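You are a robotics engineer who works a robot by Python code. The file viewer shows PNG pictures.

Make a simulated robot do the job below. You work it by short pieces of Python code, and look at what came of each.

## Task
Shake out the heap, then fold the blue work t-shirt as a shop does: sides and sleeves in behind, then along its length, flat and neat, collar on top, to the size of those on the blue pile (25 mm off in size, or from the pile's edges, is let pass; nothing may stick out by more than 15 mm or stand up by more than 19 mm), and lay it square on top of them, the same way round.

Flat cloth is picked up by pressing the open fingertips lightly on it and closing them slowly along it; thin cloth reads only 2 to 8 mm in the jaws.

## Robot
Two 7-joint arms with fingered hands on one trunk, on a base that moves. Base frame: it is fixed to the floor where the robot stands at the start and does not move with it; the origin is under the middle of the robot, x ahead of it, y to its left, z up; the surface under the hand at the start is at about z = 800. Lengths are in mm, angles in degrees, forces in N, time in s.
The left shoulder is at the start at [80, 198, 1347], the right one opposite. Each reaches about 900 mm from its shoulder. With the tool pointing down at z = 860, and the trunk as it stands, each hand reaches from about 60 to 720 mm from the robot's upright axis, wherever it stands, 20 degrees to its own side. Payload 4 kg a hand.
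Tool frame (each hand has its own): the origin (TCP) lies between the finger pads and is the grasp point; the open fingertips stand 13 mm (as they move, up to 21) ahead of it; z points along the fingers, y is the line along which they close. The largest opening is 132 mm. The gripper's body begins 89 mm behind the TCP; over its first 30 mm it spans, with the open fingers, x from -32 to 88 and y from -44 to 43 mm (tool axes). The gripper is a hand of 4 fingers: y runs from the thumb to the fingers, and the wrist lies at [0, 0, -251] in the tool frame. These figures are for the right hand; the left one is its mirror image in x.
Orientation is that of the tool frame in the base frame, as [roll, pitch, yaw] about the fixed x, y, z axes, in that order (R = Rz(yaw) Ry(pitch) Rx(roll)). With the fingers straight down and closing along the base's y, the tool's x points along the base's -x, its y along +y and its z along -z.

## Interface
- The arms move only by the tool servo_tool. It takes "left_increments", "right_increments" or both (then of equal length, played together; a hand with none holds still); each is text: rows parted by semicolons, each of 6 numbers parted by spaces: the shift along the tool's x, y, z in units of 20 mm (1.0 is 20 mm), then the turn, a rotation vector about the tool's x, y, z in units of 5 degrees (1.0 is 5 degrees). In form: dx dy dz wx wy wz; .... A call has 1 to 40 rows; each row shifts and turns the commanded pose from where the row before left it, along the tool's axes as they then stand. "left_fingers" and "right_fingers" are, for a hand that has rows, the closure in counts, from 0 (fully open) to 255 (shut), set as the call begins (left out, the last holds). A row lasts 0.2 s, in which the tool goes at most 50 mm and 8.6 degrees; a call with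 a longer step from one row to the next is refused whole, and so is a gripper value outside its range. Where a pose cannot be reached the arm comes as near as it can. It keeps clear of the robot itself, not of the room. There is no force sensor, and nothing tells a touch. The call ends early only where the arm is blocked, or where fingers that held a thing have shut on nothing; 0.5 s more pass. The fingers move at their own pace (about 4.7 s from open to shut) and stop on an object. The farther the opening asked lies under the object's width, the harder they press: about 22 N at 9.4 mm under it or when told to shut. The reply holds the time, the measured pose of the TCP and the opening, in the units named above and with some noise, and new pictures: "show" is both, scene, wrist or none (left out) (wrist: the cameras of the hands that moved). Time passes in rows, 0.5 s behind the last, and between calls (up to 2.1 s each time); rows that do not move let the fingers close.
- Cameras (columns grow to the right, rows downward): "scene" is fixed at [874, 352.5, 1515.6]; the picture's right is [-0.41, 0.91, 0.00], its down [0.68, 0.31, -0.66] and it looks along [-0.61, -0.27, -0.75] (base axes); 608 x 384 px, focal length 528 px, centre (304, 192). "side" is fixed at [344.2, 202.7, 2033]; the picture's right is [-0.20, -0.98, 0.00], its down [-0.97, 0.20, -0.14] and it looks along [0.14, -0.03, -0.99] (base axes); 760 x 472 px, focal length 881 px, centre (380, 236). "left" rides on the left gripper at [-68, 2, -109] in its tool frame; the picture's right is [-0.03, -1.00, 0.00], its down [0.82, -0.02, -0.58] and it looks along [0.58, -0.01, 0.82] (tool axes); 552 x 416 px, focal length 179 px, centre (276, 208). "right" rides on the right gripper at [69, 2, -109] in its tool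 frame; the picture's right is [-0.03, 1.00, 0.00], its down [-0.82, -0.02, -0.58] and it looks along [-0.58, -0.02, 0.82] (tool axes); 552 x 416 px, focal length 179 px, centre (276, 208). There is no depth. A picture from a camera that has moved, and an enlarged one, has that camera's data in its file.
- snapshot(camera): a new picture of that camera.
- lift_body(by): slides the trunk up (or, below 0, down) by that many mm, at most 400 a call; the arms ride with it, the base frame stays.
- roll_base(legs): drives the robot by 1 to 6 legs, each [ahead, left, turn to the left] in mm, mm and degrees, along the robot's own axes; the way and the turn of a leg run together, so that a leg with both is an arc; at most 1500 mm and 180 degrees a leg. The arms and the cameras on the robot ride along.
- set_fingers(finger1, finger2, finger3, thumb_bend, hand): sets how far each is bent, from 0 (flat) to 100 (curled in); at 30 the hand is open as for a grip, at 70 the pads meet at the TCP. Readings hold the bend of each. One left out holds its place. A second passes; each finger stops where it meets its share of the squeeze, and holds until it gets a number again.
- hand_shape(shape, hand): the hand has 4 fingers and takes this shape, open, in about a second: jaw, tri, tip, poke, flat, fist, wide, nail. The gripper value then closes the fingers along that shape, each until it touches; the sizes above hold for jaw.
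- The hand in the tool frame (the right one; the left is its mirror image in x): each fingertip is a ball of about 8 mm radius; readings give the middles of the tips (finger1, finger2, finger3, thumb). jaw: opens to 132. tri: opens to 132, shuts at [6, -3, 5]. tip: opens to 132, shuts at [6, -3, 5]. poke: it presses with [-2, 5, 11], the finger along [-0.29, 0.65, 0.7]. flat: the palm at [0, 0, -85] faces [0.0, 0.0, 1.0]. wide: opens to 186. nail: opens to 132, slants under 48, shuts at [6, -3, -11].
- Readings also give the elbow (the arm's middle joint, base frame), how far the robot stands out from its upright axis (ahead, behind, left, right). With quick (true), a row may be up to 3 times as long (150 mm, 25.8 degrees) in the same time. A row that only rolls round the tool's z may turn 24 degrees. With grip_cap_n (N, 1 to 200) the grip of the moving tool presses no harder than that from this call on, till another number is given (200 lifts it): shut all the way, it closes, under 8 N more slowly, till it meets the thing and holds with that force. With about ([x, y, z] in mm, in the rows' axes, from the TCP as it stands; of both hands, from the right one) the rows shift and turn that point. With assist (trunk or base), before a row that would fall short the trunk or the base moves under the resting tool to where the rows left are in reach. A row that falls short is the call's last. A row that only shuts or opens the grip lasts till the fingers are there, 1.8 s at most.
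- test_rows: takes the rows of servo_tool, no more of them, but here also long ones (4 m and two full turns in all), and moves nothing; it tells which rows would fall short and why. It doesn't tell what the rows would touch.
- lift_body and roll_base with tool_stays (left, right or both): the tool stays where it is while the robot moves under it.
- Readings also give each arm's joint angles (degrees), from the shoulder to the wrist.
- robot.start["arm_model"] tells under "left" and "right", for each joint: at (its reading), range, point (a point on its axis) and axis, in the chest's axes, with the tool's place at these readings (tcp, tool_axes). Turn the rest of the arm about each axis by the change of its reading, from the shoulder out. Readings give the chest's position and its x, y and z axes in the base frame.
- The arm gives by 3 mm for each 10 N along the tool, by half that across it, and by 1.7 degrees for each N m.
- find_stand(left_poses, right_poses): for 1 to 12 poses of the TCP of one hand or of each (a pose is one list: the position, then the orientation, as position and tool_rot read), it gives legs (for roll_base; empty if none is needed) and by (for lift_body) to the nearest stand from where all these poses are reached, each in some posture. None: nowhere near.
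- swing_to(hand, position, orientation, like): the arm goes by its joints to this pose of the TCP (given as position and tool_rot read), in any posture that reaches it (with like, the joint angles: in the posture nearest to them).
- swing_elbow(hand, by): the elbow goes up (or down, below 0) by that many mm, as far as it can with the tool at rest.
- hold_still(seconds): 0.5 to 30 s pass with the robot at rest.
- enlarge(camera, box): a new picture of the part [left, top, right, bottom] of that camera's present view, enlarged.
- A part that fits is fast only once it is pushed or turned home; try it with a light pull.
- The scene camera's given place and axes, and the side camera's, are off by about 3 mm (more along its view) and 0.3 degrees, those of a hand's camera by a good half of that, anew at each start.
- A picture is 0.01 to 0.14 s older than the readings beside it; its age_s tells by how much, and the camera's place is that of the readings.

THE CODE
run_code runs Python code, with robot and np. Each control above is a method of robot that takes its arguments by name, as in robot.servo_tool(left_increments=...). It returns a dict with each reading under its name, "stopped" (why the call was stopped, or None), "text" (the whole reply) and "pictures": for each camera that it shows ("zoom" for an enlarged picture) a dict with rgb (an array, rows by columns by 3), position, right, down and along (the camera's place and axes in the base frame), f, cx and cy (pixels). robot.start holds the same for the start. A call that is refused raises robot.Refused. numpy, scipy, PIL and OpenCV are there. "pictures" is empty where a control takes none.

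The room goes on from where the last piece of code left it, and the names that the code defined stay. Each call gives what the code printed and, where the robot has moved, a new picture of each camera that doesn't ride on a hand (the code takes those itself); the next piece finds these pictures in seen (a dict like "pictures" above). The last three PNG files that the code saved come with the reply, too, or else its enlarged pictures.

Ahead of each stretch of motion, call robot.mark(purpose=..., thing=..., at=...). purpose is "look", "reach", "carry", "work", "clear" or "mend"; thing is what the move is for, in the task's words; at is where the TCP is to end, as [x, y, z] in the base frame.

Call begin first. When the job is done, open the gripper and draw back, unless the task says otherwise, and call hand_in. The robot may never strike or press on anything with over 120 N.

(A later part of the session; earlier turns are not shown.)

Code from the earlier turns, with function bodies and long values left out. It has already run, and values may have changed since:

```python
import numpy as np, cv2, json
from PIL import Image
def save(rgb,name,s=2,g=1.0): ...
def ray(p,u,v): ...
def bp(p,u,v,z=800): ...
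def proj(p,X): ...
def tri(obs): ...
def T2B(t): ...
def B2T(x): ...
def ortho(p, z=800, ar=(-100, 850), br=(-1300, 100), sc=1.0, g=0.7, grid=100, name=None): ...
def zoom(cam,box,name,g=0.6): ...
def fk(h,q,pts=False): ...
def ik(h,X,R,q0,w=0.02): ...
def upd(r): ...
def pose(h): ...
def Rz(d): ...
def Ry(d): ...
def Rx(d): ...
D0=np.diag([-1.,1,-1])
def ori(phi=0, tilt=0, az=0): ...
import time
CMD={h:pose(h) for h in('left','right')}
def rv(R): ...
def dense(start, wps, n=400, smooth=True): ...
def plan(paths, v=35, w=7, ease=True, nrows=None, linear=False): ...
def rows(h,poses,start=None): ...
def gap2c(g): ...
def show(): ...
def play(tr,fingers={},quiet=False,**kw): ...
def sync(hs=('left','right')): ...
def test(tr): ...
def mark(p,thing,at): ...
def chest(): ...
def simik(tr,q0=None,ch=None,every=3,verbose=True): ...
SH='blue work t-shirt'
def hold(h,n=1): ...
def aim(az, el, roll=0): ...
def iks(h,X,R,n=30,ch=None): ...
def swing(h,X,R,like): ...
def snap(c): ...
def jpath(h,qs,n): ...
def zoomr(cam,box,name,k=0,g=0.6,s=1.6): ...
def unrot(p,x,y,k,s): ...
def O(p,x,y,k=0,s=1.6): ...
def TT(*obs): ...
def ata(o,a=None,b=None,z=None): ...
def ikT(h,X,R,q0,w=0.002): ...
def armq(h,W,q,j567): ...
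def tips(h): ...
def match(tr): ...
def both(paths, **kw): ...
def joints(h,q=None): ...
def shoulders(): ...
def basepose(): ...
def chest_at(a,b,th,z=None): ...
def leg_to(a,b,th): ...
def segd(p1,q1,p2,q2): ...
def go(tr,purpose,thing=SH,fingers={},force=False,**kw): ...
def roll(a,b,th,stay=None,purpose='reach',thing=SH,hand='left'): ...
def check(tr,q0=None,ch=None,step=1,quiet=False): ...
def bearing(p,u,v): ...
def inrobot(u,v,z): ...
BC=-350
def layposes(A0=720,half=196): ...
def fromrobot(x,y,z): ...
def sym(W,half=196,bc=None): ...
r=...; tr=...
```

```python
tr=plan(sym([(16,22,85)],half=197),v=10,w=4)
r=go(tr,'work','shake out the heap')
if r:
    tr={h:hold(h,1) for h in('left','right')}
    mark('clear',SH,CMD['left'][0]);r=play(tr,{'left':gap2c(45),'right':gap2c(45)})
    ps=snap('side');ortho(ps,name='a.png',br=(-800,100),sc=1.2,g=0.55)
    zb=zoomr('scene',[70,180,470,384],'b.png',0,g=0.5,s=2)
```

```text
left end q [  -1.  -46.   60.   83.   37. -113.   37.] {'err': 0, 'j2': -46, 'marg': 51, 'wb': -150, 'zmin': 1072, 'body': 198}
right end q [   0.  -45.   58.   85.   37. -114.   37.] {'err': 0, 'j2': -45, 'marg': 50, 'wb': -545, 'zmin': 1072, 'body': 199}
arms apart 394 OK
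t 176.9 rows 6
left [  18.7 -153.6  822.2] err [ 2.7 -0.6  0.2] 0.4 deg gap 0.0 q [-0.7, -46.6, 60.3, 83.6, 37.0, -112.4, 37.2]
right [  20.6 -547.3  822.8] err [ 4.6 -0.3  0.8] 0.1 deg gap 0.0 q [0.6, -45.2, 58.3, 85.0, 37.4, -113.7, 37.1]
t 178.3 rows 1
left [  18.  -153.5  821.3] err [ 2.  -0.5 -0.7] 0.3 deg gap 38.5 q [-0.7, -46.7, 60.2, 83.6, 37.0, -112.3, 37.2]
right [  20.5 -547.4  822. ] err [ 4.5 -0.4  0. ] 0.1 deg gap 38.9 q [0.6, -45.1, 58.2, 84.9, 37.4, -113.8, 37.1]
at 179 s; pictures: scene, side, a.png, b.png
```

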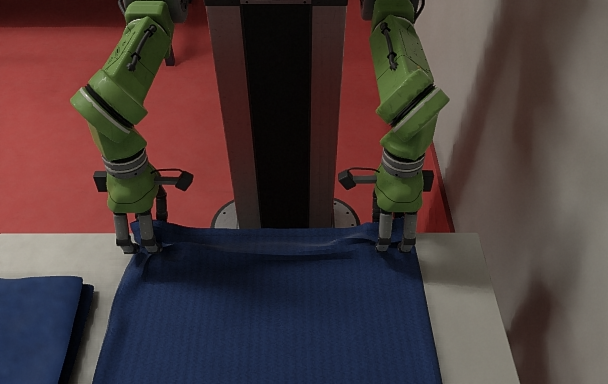

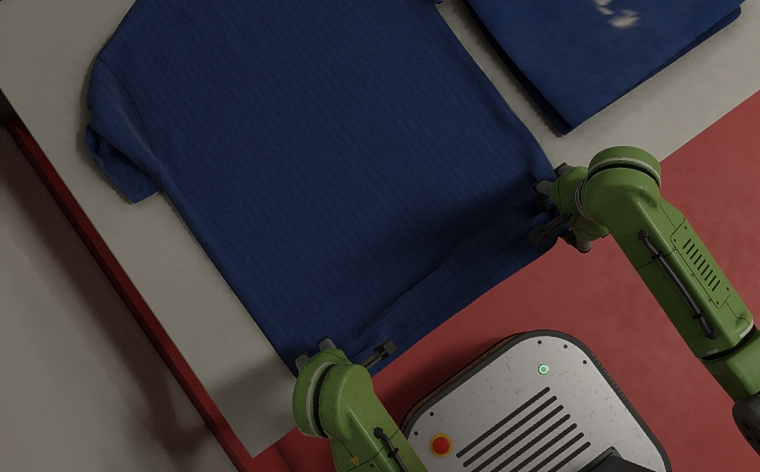

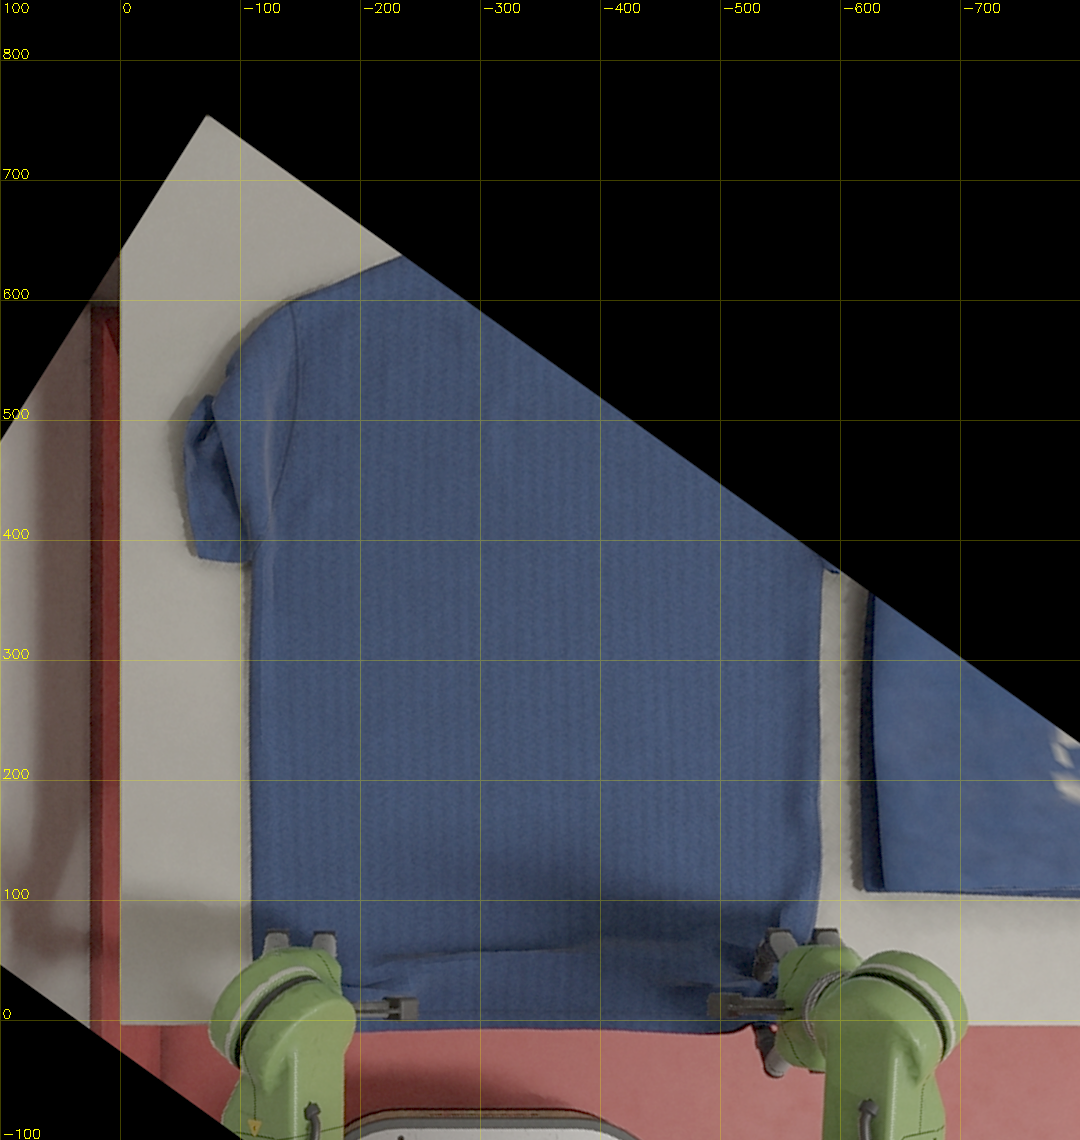

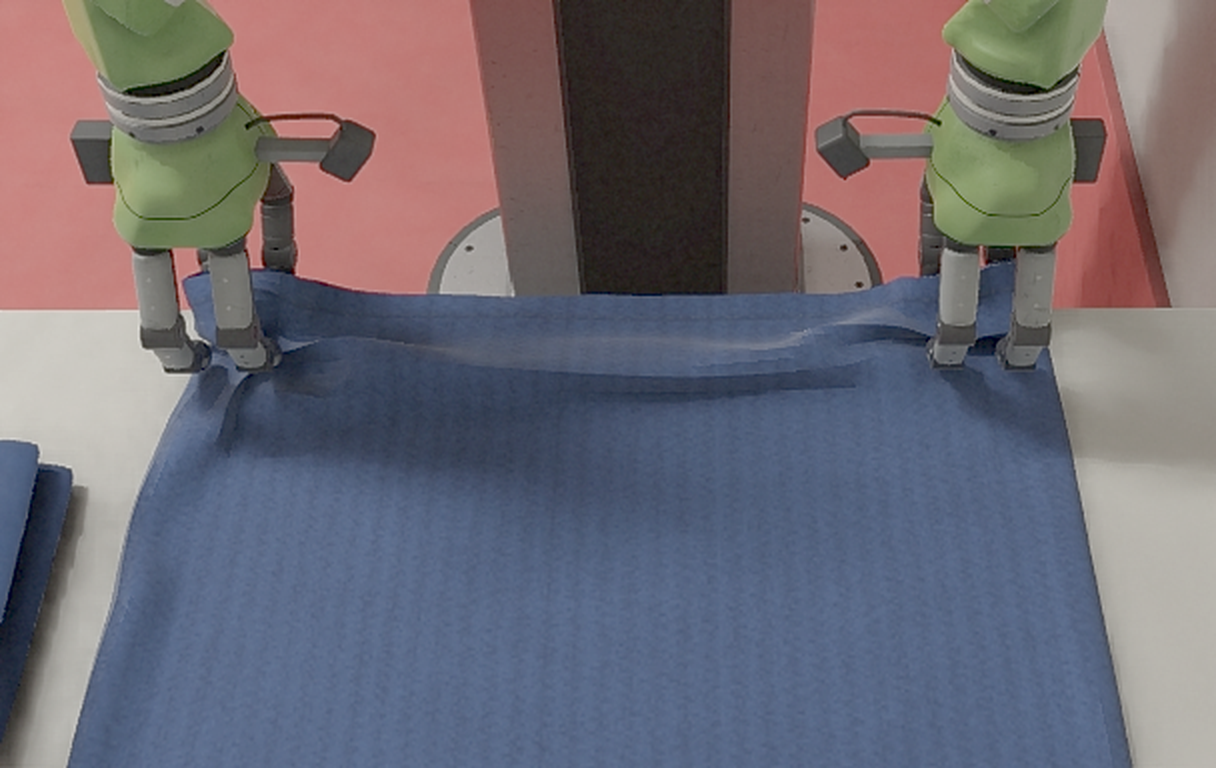

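```python
tr=both({'left':[([-6,-153,826],ori(-90,0)),([10,-153,890],ori(-90,0)),([200,-180,1060],ori(-150,15))],
         'right':[([-6,-547,826],ori(-90,0)),([10,-547,890],ori(-90,0)),([280,-480,1100],ori(0,20))]},v=30,w=7)
check(tr);print(len(tr['left']))
check_old=check
def check(tr,q0=None,ch=None,step=1,quiet=False):
    check_old(tr,q0,ch,step,True);W=check.W;ok=check.d>140
    for h in tr:
        w=W[h]
        if not quiet: print(h,'end q',check.q[h].round(),{k:round(float(v)) for k,v in w.items()})
        ok&=w['err']<2 and w['body']>150 and w['j2']>(-53 if w['body']>190 else -45) and w['wb']<20 and w['zmin']>880
    if not quiet: print('arms apart',round(check.d),'OK' if ok else 'NOT OK')
    return ok
r=go(tr,'reach')
if r:
    ps=snap('side');ortho(ps,name='a.png',br=(-800,100),sc=1.2,g=0.55)
    prr=snap('right');save(prr['rgb'],'b.png',2,0.6);pl=snap('left');save(pl['rgb'],'c.png',2,0.6)
```

```text
left end q [  -4.   -9.   76.   62.   61. -150.    5.] {'err': 0, 'j2': -51, 'marg': 13, 'wb': -145, 'zmin': 1073, 'body': 198}
right end q [  -8.   15.   55.   62.   57. -148.  -23.] {'err': 0, 'j2': -50, 'marg': 7, 'wb': -480, 'zmin': 1073, 'body': 199}
arms apart 306 NOT OK
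19
left end q [  -4.   -9.   76.   62.   61. -150.    5.] {'err': 0, 'j2': -51, 'marg': 13, 'wb': -145, 'zmin': 1073, 'body': 198}
right end q [  -8.   15.   55.   62.   57. -148.  -23.] {'err': 0, 'j2': -50, 'marg': 7, 'wb': -480, 'zmin': 1073, 'body': 199}
arms apart 306 OK
t 183.5 rows 19
left [ 202.5 -180.5 1059.1] err [ 2.5 -0.5 -0.9] 0.4 deg gap 45.0 q [-4.7, -11.6, 78.6, 60.0, 57.3, -146.3, 2.8]
right [ 284.7 -479.6 1099.7] err [ 4.7  0.4 -0.3] 0.3 deg gap 45.0 q [-8.0, 10.6, 65.8, 52.0, 50.3, -139.4, -29.8]
at 184 s; pictures: scene, side, a.png, b.png, c.png
```

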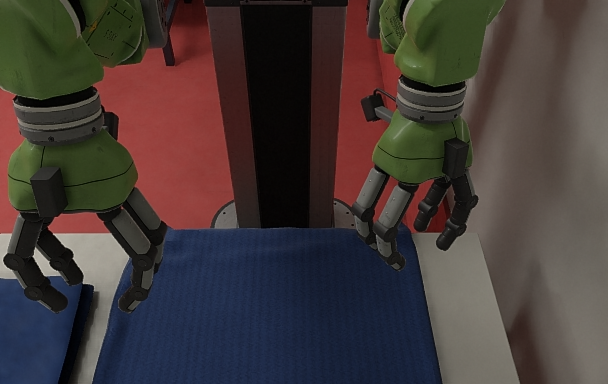

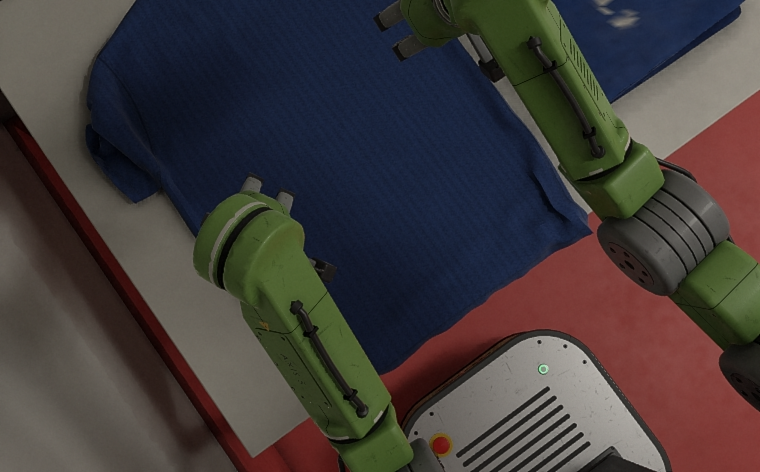

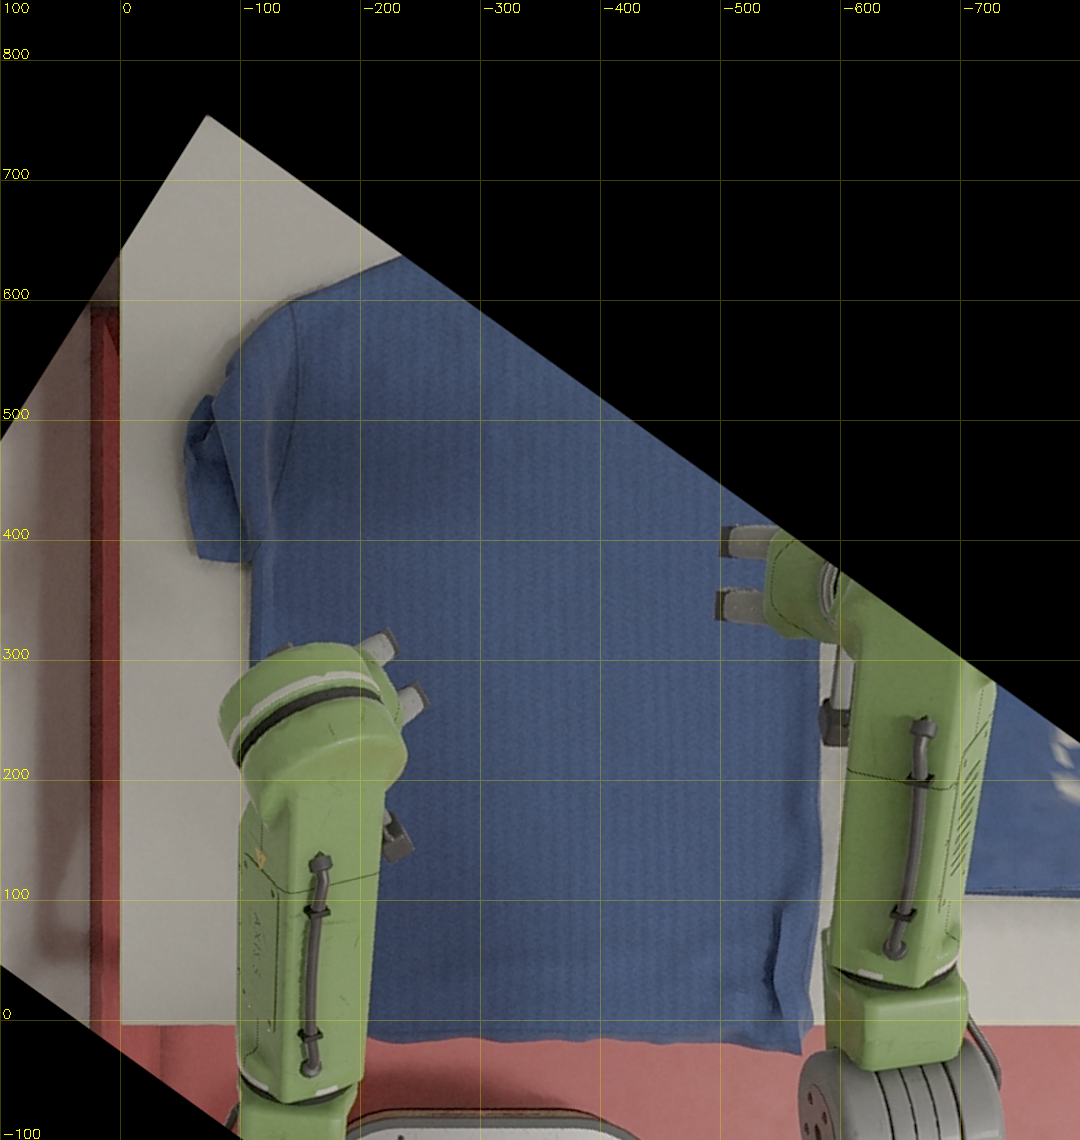

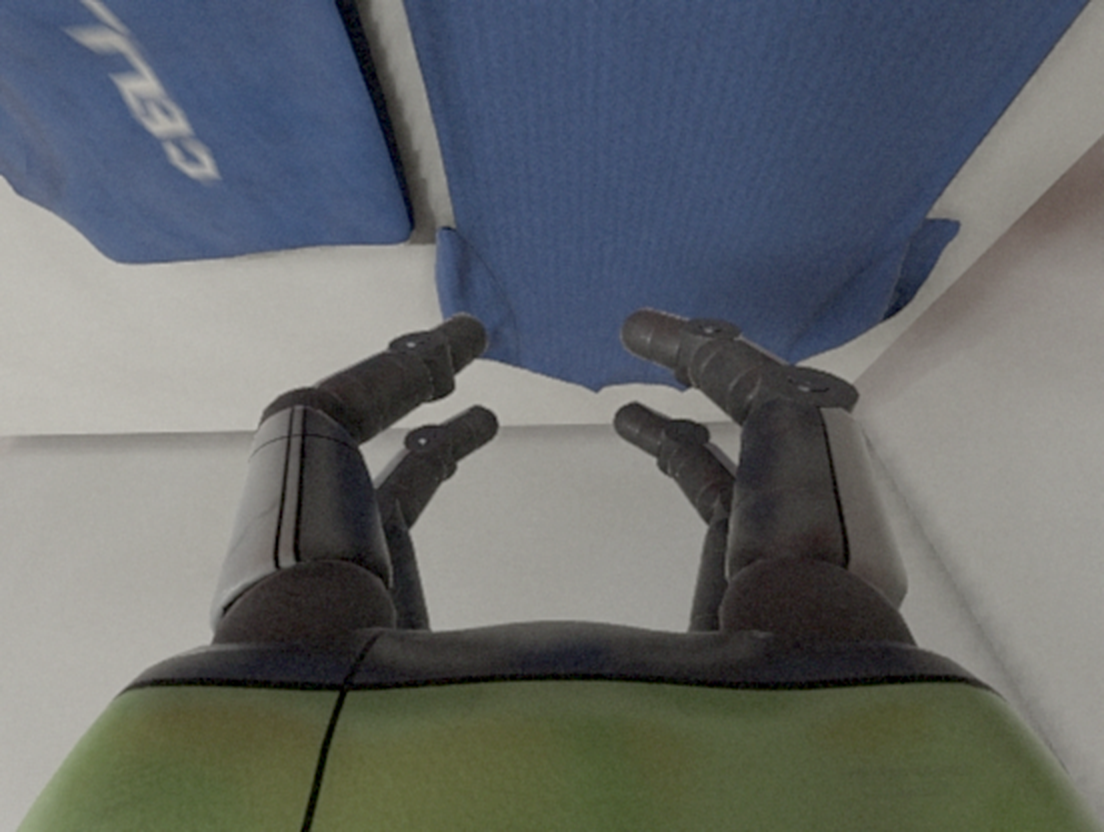

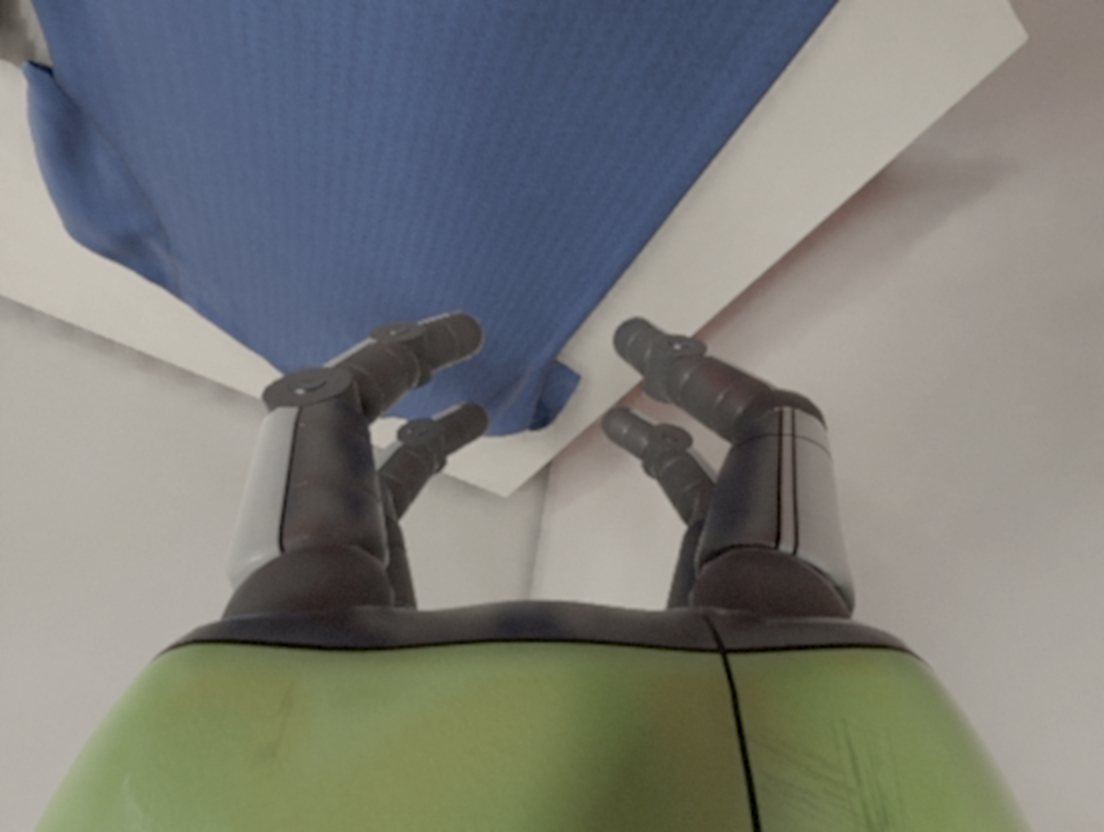

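```python
sync()
z1=robot.enlarge(camera='right',box=[190,40,490,266])['pictures']['zoom']
z2=robot.enlarge(camera='left',box=[0,10,300,236])['pictures']['zoom']
i1=ortho(z1,z=805,ar=(300,720),br=(-680,20),sc=1.6,grid=50,g=0.6);i2=ortho(z2,z=805,ar=(300,720),br=(-680,20),sc=1.6,grid=50,g=0.6)
Image.fromarray(np.vstack([i1,i2])).save('a.png')
z3=zoomr('side',[60,30,220,215],'b.png',0,g=0.5)
z4=zoomr('left',[0,15,120,150],'c.png',2,g=0.6,s=2)
```

```text
at 184 s; pictures: a.png, b.png, c.png
```

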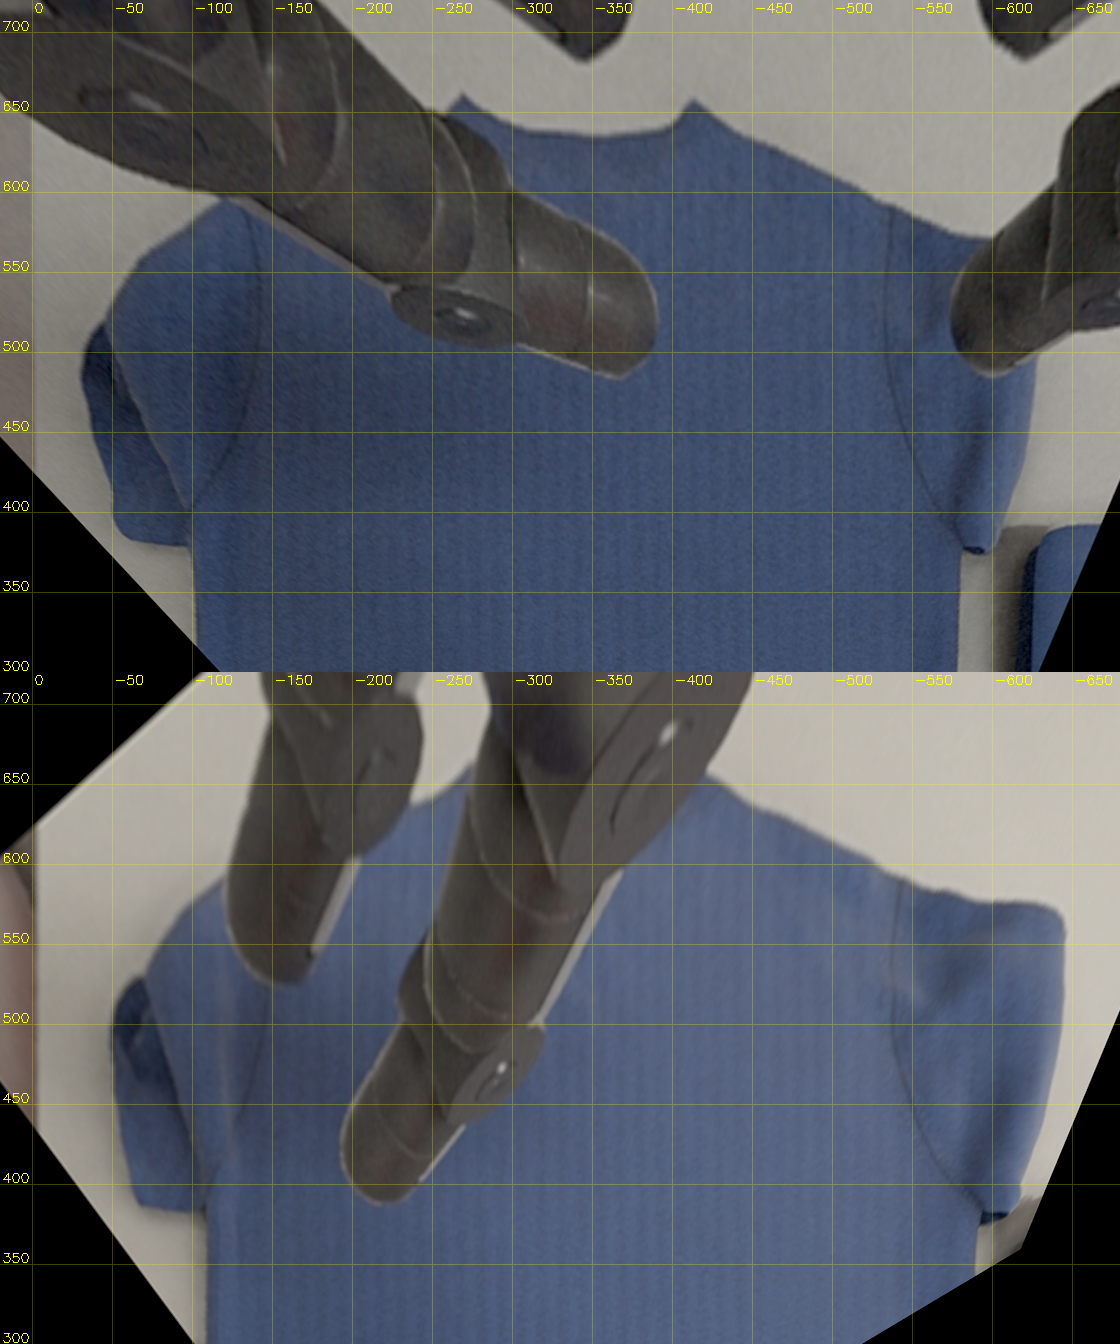

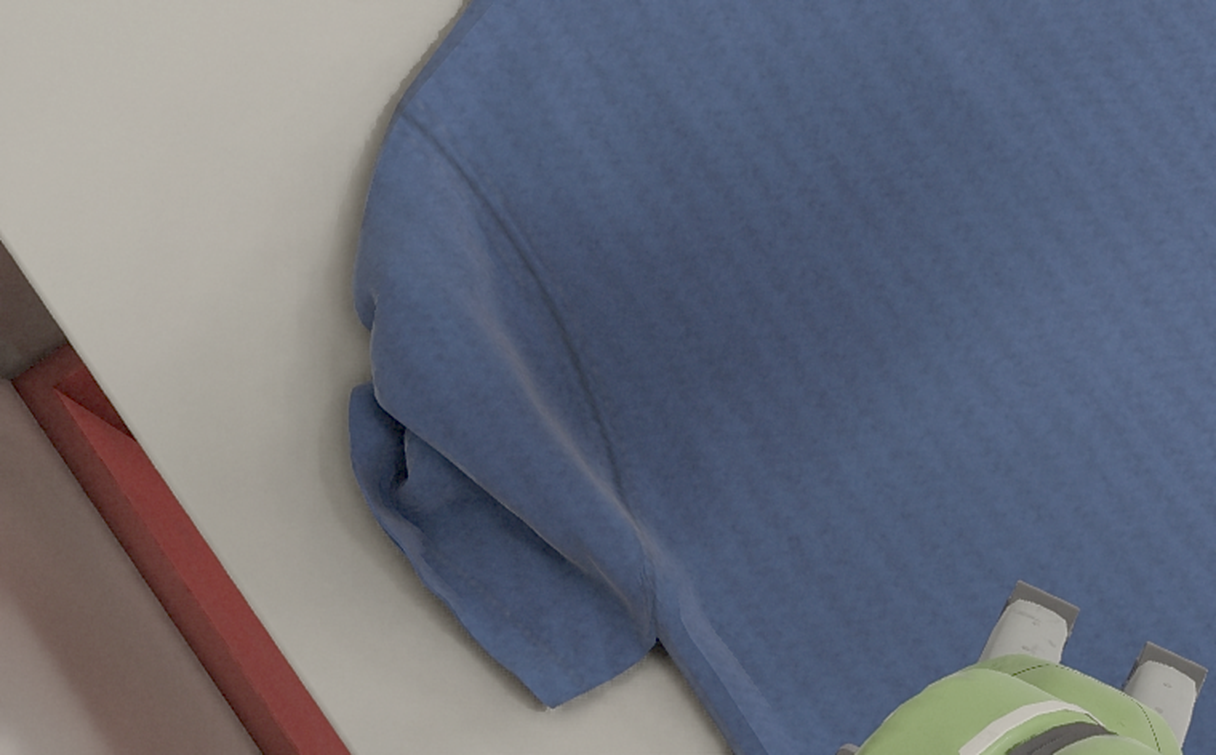

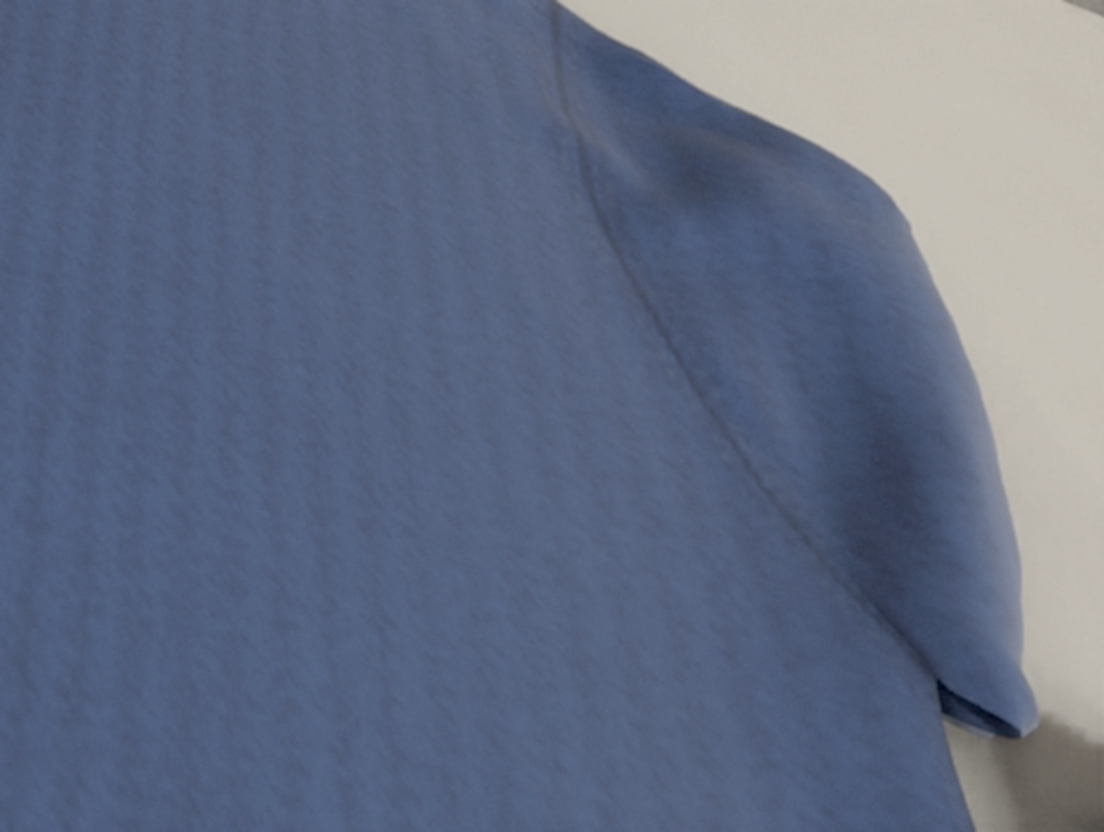

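```python
import itertools
def Rlean(phi,fwd=0,side=0):
    # fwd: fingers lean toward +a; side: fingers lean toward +b
    return Rx(side)@Ry(-fwd)@Rz(phi)@D0
print(Rlean(0,0,20)[:,2])
def stance(keys,cands,seed):
    out=[]
    for a,b,th,z in cands:
        ch=chest_at(a,b,th,z)
        check(keys,q0=seed,ch=ch,quiet=True);W=check.W
        out.append((max(W[h]['err'] for h in W),check.d,min(W[h]['body'] for h in W),min(W[h]['marg'] for h in W),min(W[h]['j2'] for h in W),min(W[h]['zmin'] for h in W),(a,b,th,z)))
    out.sort(key=lambda t:(round(t[0]),-min(t[1]-140,t[2]-150,3*t[3],3*(t[4]+50))))
    for o in out[:8]: print(np.round(o[:6]),o[6])
seed={'left':[0,40,10,30,45,-120,0],'right':[0,0,40,60,45,-120,0]}
keys={'left':[(np.array(x,float),Rlean(180,f,s_)) for x,f,s_ in [([495,-68,813],10,0),([490,-200,990],15,0),([475,-410,830],25,15)]],
      'right':[(np.array(x,float),Rlean(0,f,s_)) for x,f,s_ in [([30,-118,813],0,0),([30,-200,890],0,10),([30,-290,825],0,25)]]}
t0=time.time()
stance(keys,itertools.product([-240],[-250,-320,-390],[-45,-30,-15],[1180,1260,1340]),seed);print(time.time()-t0)
```

```text
[ 0.   0.3 -0.9]
[   0.   94.  184.   28.  -27. 1050.] (-240, -250, -30, 1340)
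[   0.   87.  196.   33.  -31. 1050.] (-240, -320, -15, 1340)
[   0.   74.  156.   19.  -17. 1050.] (-240, -250, -45, 1340)
[   0.   57.  169.   23.  -22. 1050.] (-240, -320, -30, 1340)
[   0.   47.  199.   29.  -22. 1050.] (-240, -390, -15, 1340)
[   0.   46.  169.   21.  -27. 1026.] (-240, -320, -30, 1260)
[   0.   46.  197.   20.  -37. 1050.] (-240, -320, -15, 1260)
[   0.   40.  155.   16.  -23. 1004.] (-240, -250, -45, 1260)
5.083402156829834
at 184 s; pictures: none, as the robot has not moved
```

```python
for fw,nf in [(25,0),(35,0),(35,15)]:
    print(fw,nf)
    keys={'left':[(np.array(x,float),Rlean(180,f,s_)) for x,f,s_ in [([495,-68,813],fw,0),([490,-200,990],fw+5,0),([475,-410,830],fw+10,10)]],
      'right':[(np.array(x,float),Rlean(0,f,s_)) for x,f,s_ in [([30,-118,813],nf,0),([30,-200,890],nf,15),([30,-290,825],nf,30)]]}
    stance(keys,itertools.product([-240,-290],[-210,-270,-330],[-30,-15,0],[1340,1420]),seed)
```

```text
25 0
[   0.   97.  178.   27.  -19. 1033.] (-240, -270, -30, 1420)
[   0.   71.  173.   22.  -13. 1033.] (-240, -330, -30, 1420)
[   0.   61.  194.   27.  -11. 1033.] (-290, -330, -30, 1340)
[   0.   57.  168.   22.  -21. 1033.] (-240, -330, -30, 1340)
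[   0.   52.  195.   31.  -16. 1033.] (-290, -270, -30, 1340)
[   0.   51.  196.   32.  -28. 1033.] (-240, -210, -30, 1340)
[   0.   51.  204.   36.  -35. 1033.] (-240, -270, -15, 1340)
[   0.   50.  196.   32.  -31. 1033.] (-240, -330, -15, 1340)
35 0
[   0.   59.  173.   22.  -13. 1005.] (-240, -330, -30, 1420)
[   0.   59.  178.   27.  -19. 1005.] (-240, -270, -30, 1420)
[   0.   42.  196.   32.  -28. 1005.] (-240, -210, -30, 1340)
[   0.   35.  218.   37.  -22. 1005.] (-290, -330, -15, 1340)
[   0.   33.  194.   27.  -11. 1005.] (-290, -330, -30, 1340)
[   0.   31.  219.   40.  -40. 1005.] (-240, -330, 0, 1340)
[   0.   31.  168.   22.  -21. 1005.] (-240, -330, -30, 1340)
[   0.   28.  204.   36.  -35. 1005.] (-240, -270, -15, 1340)
35 15
[   0.  113.  168.   20.  -28. 1005.] (-240, -270, -30, 1420)
[   0.   84.  190.   30.  -30. 1005.] (-290, -330, -15, 1340)
[   0.   80.  165.   21.  -14. 1005.] (-290, -330, -30, 1420)
[   0.   79.  201.   34.  -46. 1005.] (-240, -330, 0, 1340)
[   0.   79.  144.   16.  -23. 1005.] (-240, -330, -30, 1420)
[   0.   67.  200.   25.  -36. 1005.] (-240, -210, -30, 1340)
[   0.   66.  175.   25.  -37. 1005.] (-240, -330, -15, 1340)
[   0.   63.  175.   25.  -25. 1005.] (-290, -270, -30, 1340)
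at 184 s; pictures: none, as the robot has not moved
```

```python
for fw,sd in [(15,35),(15,45),(25,45)]:
    print(fw,sd)
    keys={'left':[(np.array(x,float),Rlean(180,f,s_)) for x,f,s_ in [([495,-68,813],fw,0),([490,-200,990],fw+10,0),([475,-410,830],fw+15,10)]],
      'right':[(np.array(x,float),Rlean(0,f,s_)) for x,f,s_ in [([30,-135,840],0,sd),([30,-200,890],0,sd),([30,-290,825],0,sd)]]}
    stance(keys,itertools.product([-240,-280],[-220,-270,-320],[-30,-15,0],[1260,1340]),seed)
```

```text
15 35
[   0.  189.  239.   45.  -27. 1031.] (-240, -220, -30, 1340)
[   0.  171.  236.   31.  -24. 1030.] (-280, -220, -30, 1260)
[   0.  168.  226.   46.  -18. 1031.] (-280, -270, -30, 1340)
[   0.  165.  242.   36.  -40. 1030.] (-240, -270, -15, 1260)
[   0.  192.  230.   31.  -42. 1030.] (-240, -220, -15, 1260)
[   0.  164.  237.   29.  -32. 1002.] (-240, -220, -30, 1260)
[   0.  163.  228.   43.  -26. 1031.] (-240, -270, -30, 1340)
[   0.  163.  233.   46.  -33. 1031.] (-240, -320, -15, 1340)
15 45
[   0.  206.  241.   45.  -27. 1003.] (-240, -220, -30, 1340)
[   0.  191.  233.   50.  -17. 1003.] (-280, -270, -30, 1340)
[   0.  188.  241.   33.  -22. 1003.] (-280, -220, -30, 1260)
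[   0.  187.  241.   50.  -32. 1003.] (-240, -320, -15, 1340)
[   0.  183.  236.   44.  -24. 1003.] (-240, -270, -30, 1340)
[   0.  181.  242.   29.  -30. 1002.] (-240, -220, -30, 1260)
[   0.  182.  235.   36.  -39. 1003.] (-240, -270, -15, 1260)
[   0.  171.  223.   44.  -15. 1003.] (-280, -320, -30, 1340)
25 45
[   0.  187.  241.   46.  -20. 1003.] (-280, -220, -30, 1340)
[   0.  181.  235.   56.  -34. 1003.] (-240, -270, -15, 1340)
[   0.  180.  241.   45.  -27. 1003.] (-240, -220, -30, 1340)
[  0. 174. 215.  31. -40. 997.] (-240, -220, -15, 1260)
[   0.  169.  239.   54.  -26. 1003.] (-280, -320, -15, 1340)
[   0.  163.  233.   51.  -17. 1003.] (-280, -270, -30, 1340)
[   0.  159.  234.   42.  -32. 1003.] (-280, -270, -15, 1260)
[   0.  157.  241.   50.  -32. 1003.] (-240, -320, -15, 1340)
at 184 s; pictures: none, as the robot has not moved
```

```python
STN=(-240,-250,-25)
ch=chest_at(*STN)
keys={'left':[(np.array([440,-75,1000.]),Rlean(180,20,0))],'right':[(np.array([30,-131,813.]),Rlean(0,0,0))]}
for zl in (1000,1080,1160):
    keys['left']=[(np.array([430,-60,zl*1.]),Rlean(180,30,0))];check(keys,q0=seed,ch=ch)
```

```text
left end q [  32.    4.   27.   98.   46. -123.  -53.] {'err': 0, 'j2': 4, 'marg': 41, 'wb': -60, 'zmin': 1054, 'body': 257}
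right end q [ -75.   -1.   38.   59.   40. -119.    0.] {'err': 0, 'j2': -1, 'marg': 32, 'wb': -131, 'zmin': 1064, 'body': 196}
arms apart 40 NOT OK
left end q [  32.    8.   38.   95.   59. -142.  -39.] {'err': 0, 'j2': 8, 'marg': 22, 'wb': -60, 'zmin': 1088, 'body': 266}
right end q [ -75.   -1.   38.   59.   40. -119.    0.] {'err': 0, 'j2': -1, 'marg': 32, 'wb': -131, 'zmin': 1064, 'body': 196}
arms apart 64 NOT OK
left end q [  32.    7.   60.   78.   70. -155.  -28.] {'err': 0, 'j2': 7, 'marg': 9, 'wb': -60, 'zmin': 1147, 'body': 264}
right end q [ -75.   -1.   38.   59.   40. -119.    0.] {'err': 0, 'j2': -1, 'marg': 32, 'wb': -131, 'zmin': 1064, 'body': 196}
arms apart 104 NOT OK
at 184 s; pictures: none, as the robot has not moved
```

```python
seed2={'left':[-30,-20,40,80,45,-120,0],'right':[0,60,10,30,45,-120,0]}
for fw,nf,sd in [(20,0,0),(30,15,15),(30,25,25)]:
    print(fw,nf,sd)
    keys={'right':[(np.array(x,float),Rlean(0,f,s_)) for x,f,s_ in [([470,-68,813],fw,0),([470,-200,990],fw,15),([465,-410,830],fw-10,30)]],
      'left':[(np.array(x,float),Rlean(180,f,s_)) for x,f,s_ in [([30,-131,813],0,0),([30,-200,890],nf/2,sd/2),([30,-290,825],nf,sd)]]}
    stance(keys,itertools.product([-240],[-340,-400,-460],[20,35,50,65],[1180,1260,1340]),seed2)
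```

```text
20 0 0
[   0.  199.  220.   23.   -5. 1044.] (-240, -460, 65, 1340)
[  0. 184. 221.   7. -10. 986.] (-240, -460, 65, 1260)
[   0.  179.  228.    5.  -40. 1002.] (-240, -340, 35, 1260)
[   0.  155.  204.   23.   -7. 1044.] (-240, -400, 65, 1340)
[   0.  154.  210.   20.  -18. 1044.] (-240, -340, 50, 1340)
[  0. 184. 224.   4. -26. 990.] (-240, -400, 50, 1260)
[  0. 133. 204.   6. -11. 992.] (-240, -400, 65, 1260)
[  0. 131. 208.   5. -25. 996.] (-240, -340, 50, 1260)
30 15 15
[  0. 175. 235.   8. -24. 961.] (-240, -460, 50, 1260)
[  0. 166. 240.   7. -38. 968.] (-240, -400, 35, 1260)
[   0.  148.  221.   32.  -13. 1027.] (-240, -460, 65, 1340)
[   0.  144.  228.   28.  -20. 1031.] (-240, -400, 50, 1340)
[   0.  140.  228.   25.  -30. 1031.] (-240, -340, 35, 1340)
[  0. 126. 210.   3. -22. 906.] (-240, -460, 65, 1180)
[  0. 124. 215.  12. -15. 960.] (-240, -460, 65, 1260)
[  0. 119. 222.   8. -25. 964.] (-240, -400, 50, 1260)
30 25 25
[  0. 158. 242.  15. -25. 961.] (-240, -460, 50, 1260)
[   0.  157.  231.   27.  -16. 1027.] (-240, -460, 65, 1340)
[   0.  154.  218.   24.  -21. 1031.] (-240, -400, 50, 1340)
[   0.  151.  220.   22.  -29. 1031.] (-240, -340, 35, 1340)
[  0. 149. 226.  11. -35. 968.] (-240, -400, 35, 1260)
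[  0. 147. 241.   3. -34. 906.] (-240, -460, 50, 1180)
[   0.  141.  207.   17.  -13. 1031.] (-240, -400, 65, 1340)
[   0.  138.  208.   15.  -20. 1031.] (-240, -340, 50, 1340)
at 184 s; pictures: none, as the robot has not moved
```

```python
STN=np.array([-245,-475,65.])
tr=both({'left':[([50,-135,930],Rlean(180,5,0))],'right':[([380,-330,1000],Rlean(0,28,15))]},v=30,w=7)
ok=check(tr);q=dict(check.q)
end={h:[tr[h][-1]] for h in tr}
for t in np.linspace(0.2,1,5):
    ok&=check(end,q0=q,ch=chest_at(*(basepose()*(1-t)+t*STN)));q=dict(check.q)
keys={'right':[(np.array(x,float),Rlean(0,f,s_)) for x,f,s_ in [([430,-70,900],20,0),([430,-68,813],20,0),([450,-200,990],20,15),([450,-410,830],10,30)]],
      'left':[(np.array(x,float),Rlean(180,f,s_)) for x,f,s_ in [([30,-131,850],0,0),([30,-131,813],0,0),([30,-200,890],10,8),([30,-290,825],20,15)]]}
check(keys,q0=q,ch=chest_at(*STN))
```

```text
left end q [   3.  -37.   63.   91.   58. -145.  -35.] {'err': 0, 'j2': -37, 'marg': 16, 'wb': -135, 'zmin': 1180, 'body': 196}
right end q [-17.  29.  34.  45.  32. -92. -42.] {'err': 0, 'j2': 12, 'marg': 27, 'wb': -330, 'zmin': 1154, 'body': 265}
arms apart 303 OK
left end q [  -9.  -31.   62.   86.   59. -145.  -36.] {'err': 0, 'j2': -31, 'marg': 19, 'wb': -135, 'zmin': 1180, 'body': 218}
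right end q [  -6.   12.   44.   58.   35. -100.  -36.] {'err': 0, 'j2': 12, 'marg': 64, 'wb': -330, 'zmin': 1120, 'body': 268}
arms apart 314 OK
left end q [ -18.  -23.   59.   80.   59. -145.  -40.] {'err': 0, 'j2': -23, 'marg': 19, 'wb': -135, 'zmin': 1180, 'body': 233}
right end q [   6.   -1.   51.   69.   36. -106.  -32.] {'err': 0, 'j2': -1, 'marg': 58, 'wb': -330, 'zmin': 1099, 'body': 246}
arms apart 318 OK
left end q [ -26.  -15.   56.   75.   58. -144.  -45.] {'err': 0, 'j2': -15, 'marg': 20, 'wb': -135, 'zmin': 1180, 'body': 241}
right end q [  18.  -12.   55.   78.   38. -110.  -29.] {'err': 0, 'j2': -12, 'marg': 54, 'wb': -330, 'zmin': 1085, 'body': 220}
arms apart 319 OK
left end q [ -34.   -6.   51.   69.   57. -142.  -52.] {'err': 0, 'j2': -6, 'marg': 22, 'wb': -135, 'zmin': 1180, 'body': 245}
right end q [  32.  -21.   58.   87.   40. -112.  -28.] {'err': 0, 'j2': -21, 'marg': 52, 'wb': -330, 'zmin': 1076, 'body': 193}
arms apart 317 OK
left end q [ -41.    4.   45.   64.   55. -139.  -60.] {'err': 0, 'j2': 4, 'marg': 25, 'wb': -135, 'zmin': 1180, 'body': 245}
right end q [  46.  -28.   59.   93.   41. -114.  -29.] {'err': 0, 'j2': -28, 'marg': 50, 'wb': -330, 'zmin': 1072, 'body': 169}
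arms apart 296 OK
right end q [  71.    5.   27.   63.   64. -106.  -60.] {'err': 0, 'j2': 5, 'marg': 36, 'wb': -68, 'zmin': 1044, 'body': 262}
left end q [-70. -16.  31.  86.  14. -98. -58.] {'err': 0, 'j2': -16, 'marg': 37, 'wb': -131, 'zmin': 1053, 'body': 231}
arms apart 182 OK
at 184 s; pictures: none, as the robot has not moved
```

```python
tr=both({'left':[([45,-135,920],Rlean(180,3,0))],'right':[([400,-290,1000],Rlean(0,30,15))]},v=30,w=7)
r=go(tr,'reach',fingers={'left':gap2c(50),'right':gap2c(36)})
if r:
    r=roll(*STN,'both')
    if not r['stopped']:
        tr=both({'left':[([32,-133,870],Rlean(180,0,0))],'right':[([425,-75,890],Rlean(0,20,0))]},v=28,w=6)
        r=go(tr,'reach')
        prr=snap('right');save(np.rot90(prr['rgb'],2),'a.png',2,0.6);pl=snap('left');save(np.rot90(pl['rgb'],2),'b.png',2,0.6)
```

```text
left end q [   3.  -37.   63.   89.   59. -146.  -35.] {'err': 0, 'j2': -37, 'marg': 16, 'wb': -135, 'zmin': 1171, 'body': 197}
right end q [-20.  37.  27.  39.  26. -84. -41.] {'err': 0, 'j2': 12, 'marg': 27, 'wb': -290, 'zmin': 1162, 'body': 265}
arms apart 283 OK
t 186.6 rows 11
left [  45.4 -134.5  919.5] err [ 0.4  0.5 -0.5] 0.3 deg gap 50.4 q [3.0, -38.3, 64.4, 88.7, 58.7, -145.6, -34.7]
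right [ 400.3 -289.2 1000.2] err [0.3 0.8 0.2] 0.1 deg gap 36.0 q [-20.1, 35.5, 31.0, 37.5, 26.7, -84.0, -41.6]
leg [13.4, -170.9, 64.7] stopped None base [-250.8 -471.6   64.8] t 196.1
left [  43.4 -131.5  919.7] err [-1.6  3.5 -0.3] 0.5 deg gap 50.4 q [-40.9, 3.0, 49.2, 58.0, 53.7, -137.4, -61.6]
right [ 396.9 -288.2 1000.6] err [-3.1  1.8  0.6] 0.5 deg gap 36.0 q [40.2, -27.2, 65.3, 83.1, 33.5, -105.9, -28.0]
left end q [ -41.    4.   42.   58.   47. -130.  -67.] {'err': 0, 'j2': 3, 'marg': 27, 'wb': -130, 'zmin': 1121, 'body': 245}
right end q [ 17.  31.  30.  31.  13. -95. -13.] {'err': 0, 'j2': -26, 'marg': 58, 'wb': -75, 'zmin': 1084, 'body': 178}
arms apart 191 OK
t 199.4 rows 11
left [  31.5 -132.8  870.2] err [-0.5  0.2  0.2] 0.3 deg gap 50.4 q [-41.4, 3.4, 42.7, 57.7, 47.4, -130.7, -66.3]
right [424.  -74.2 889.3] err [-1.   0.8 -0.7] 0.3 deg gap 36.0 q [16.9, 28.9, 33.3, 30.3, 13.2, -94.5, -12.3]
at 199 s; pictures: scene, side, a.png, b.png
```

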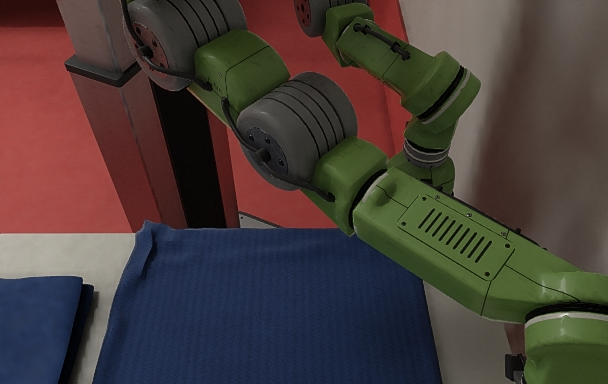

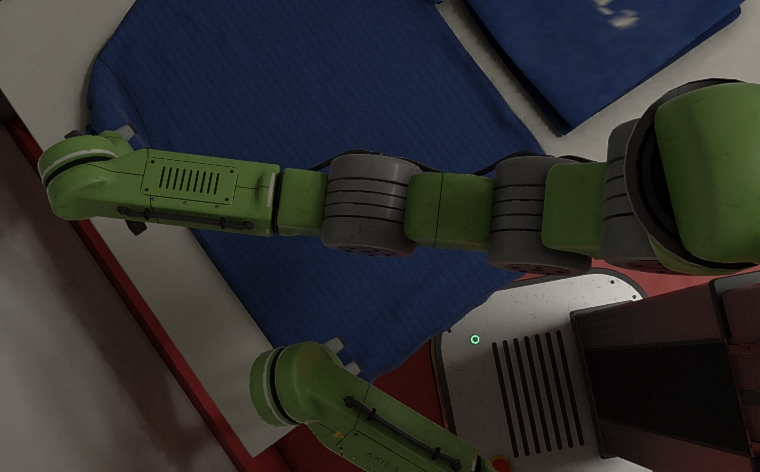

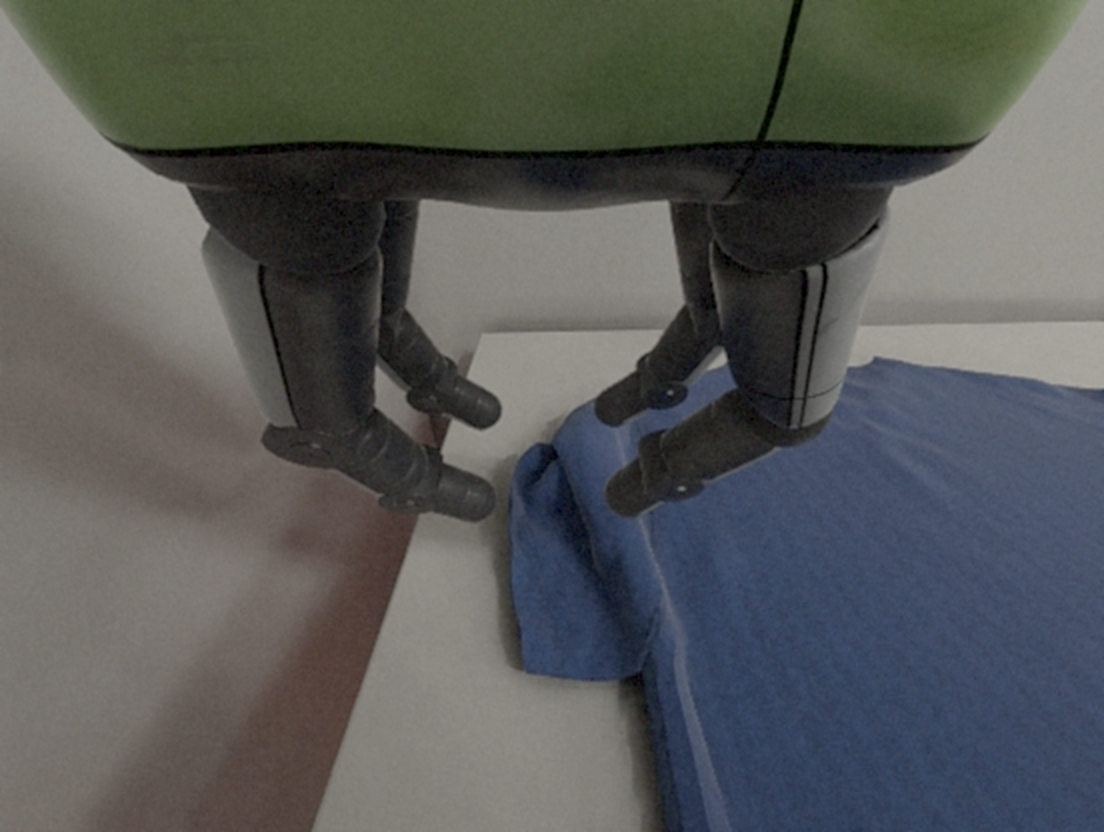

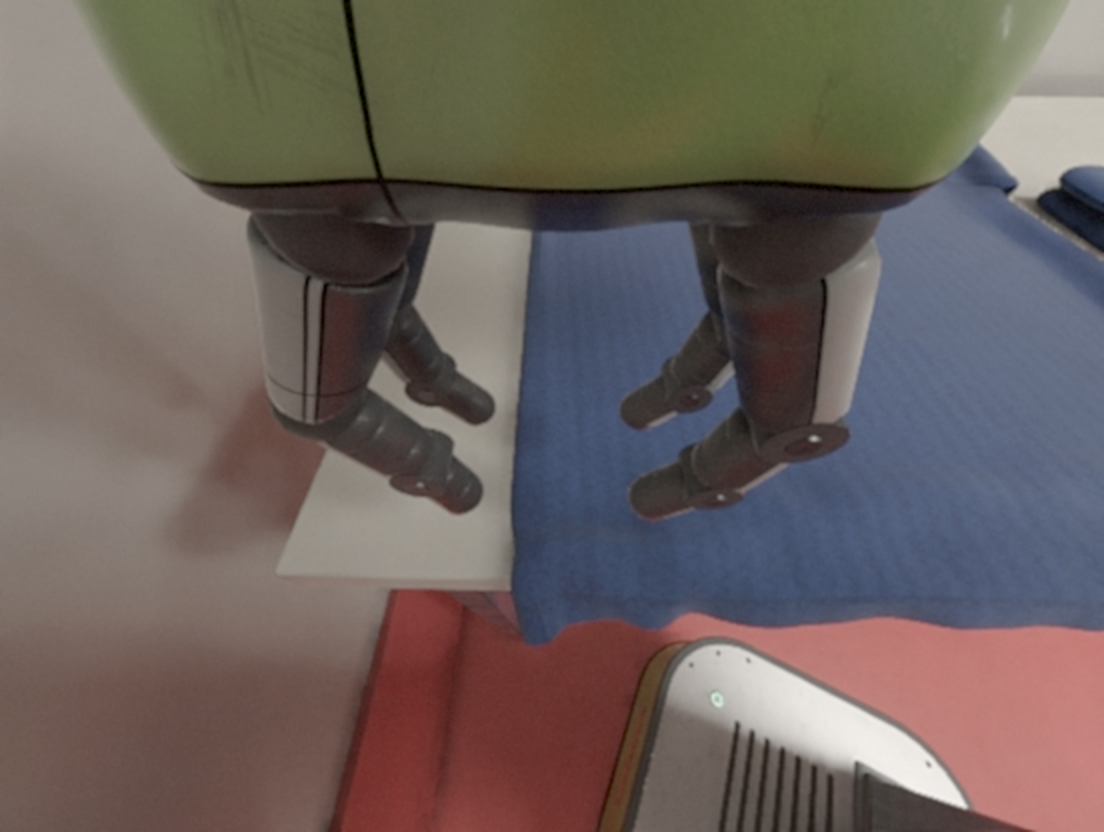

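```python
def unrot(p,x,y,k,s):
    H,W=p['rgb'].shape[:2];x/=s;y/=s
    return {0:(x,y),1:(W-y,x),-1:(y,H-x),2:(W-x,H-y)}[k]
zl=zoomr('left',[200,70,440,251],'c.png',2,s=2);zr=zoomr('right',[190,40,380,230],'b.png',2,s=2)
i1=ortho(pl,z=800,ar=(-60,140),br=(-260,30),sc=3,grid=25,g=0.6);i2=ortho(zr,z=803,ar=(350,560),br=(-260,30),sc=3,grid=25,g=0.6)
Image.fromarray(np.vstack([i2,i1])).save('a.png')
for z in (796,798,800,802): print(z,ata(O(pl,278,574,2,2),z=z),ata(O(prr,482,333,2,2),z=z),ata(O(prr,312,830,2,2),z=z))
```

```text
796 [ -2.   -2.5 796. ] [766.9   7.2 796. ] [344.3   4.8 796. ]
798 [ -2.3  -4.  798. ] [761.7   6.3 798. ] [344.    3.9 798. ]
800 [ -2.7  -5.4 800. ] [756.6   5.4 800. ] [343.8   3.  800. ]
802 [ -3.1  -6.8 802. ] [751.4   4.5 802. ] [343.5   2.1 802. ]
at 199 s; pictures: c.png, b.png, a.png
```

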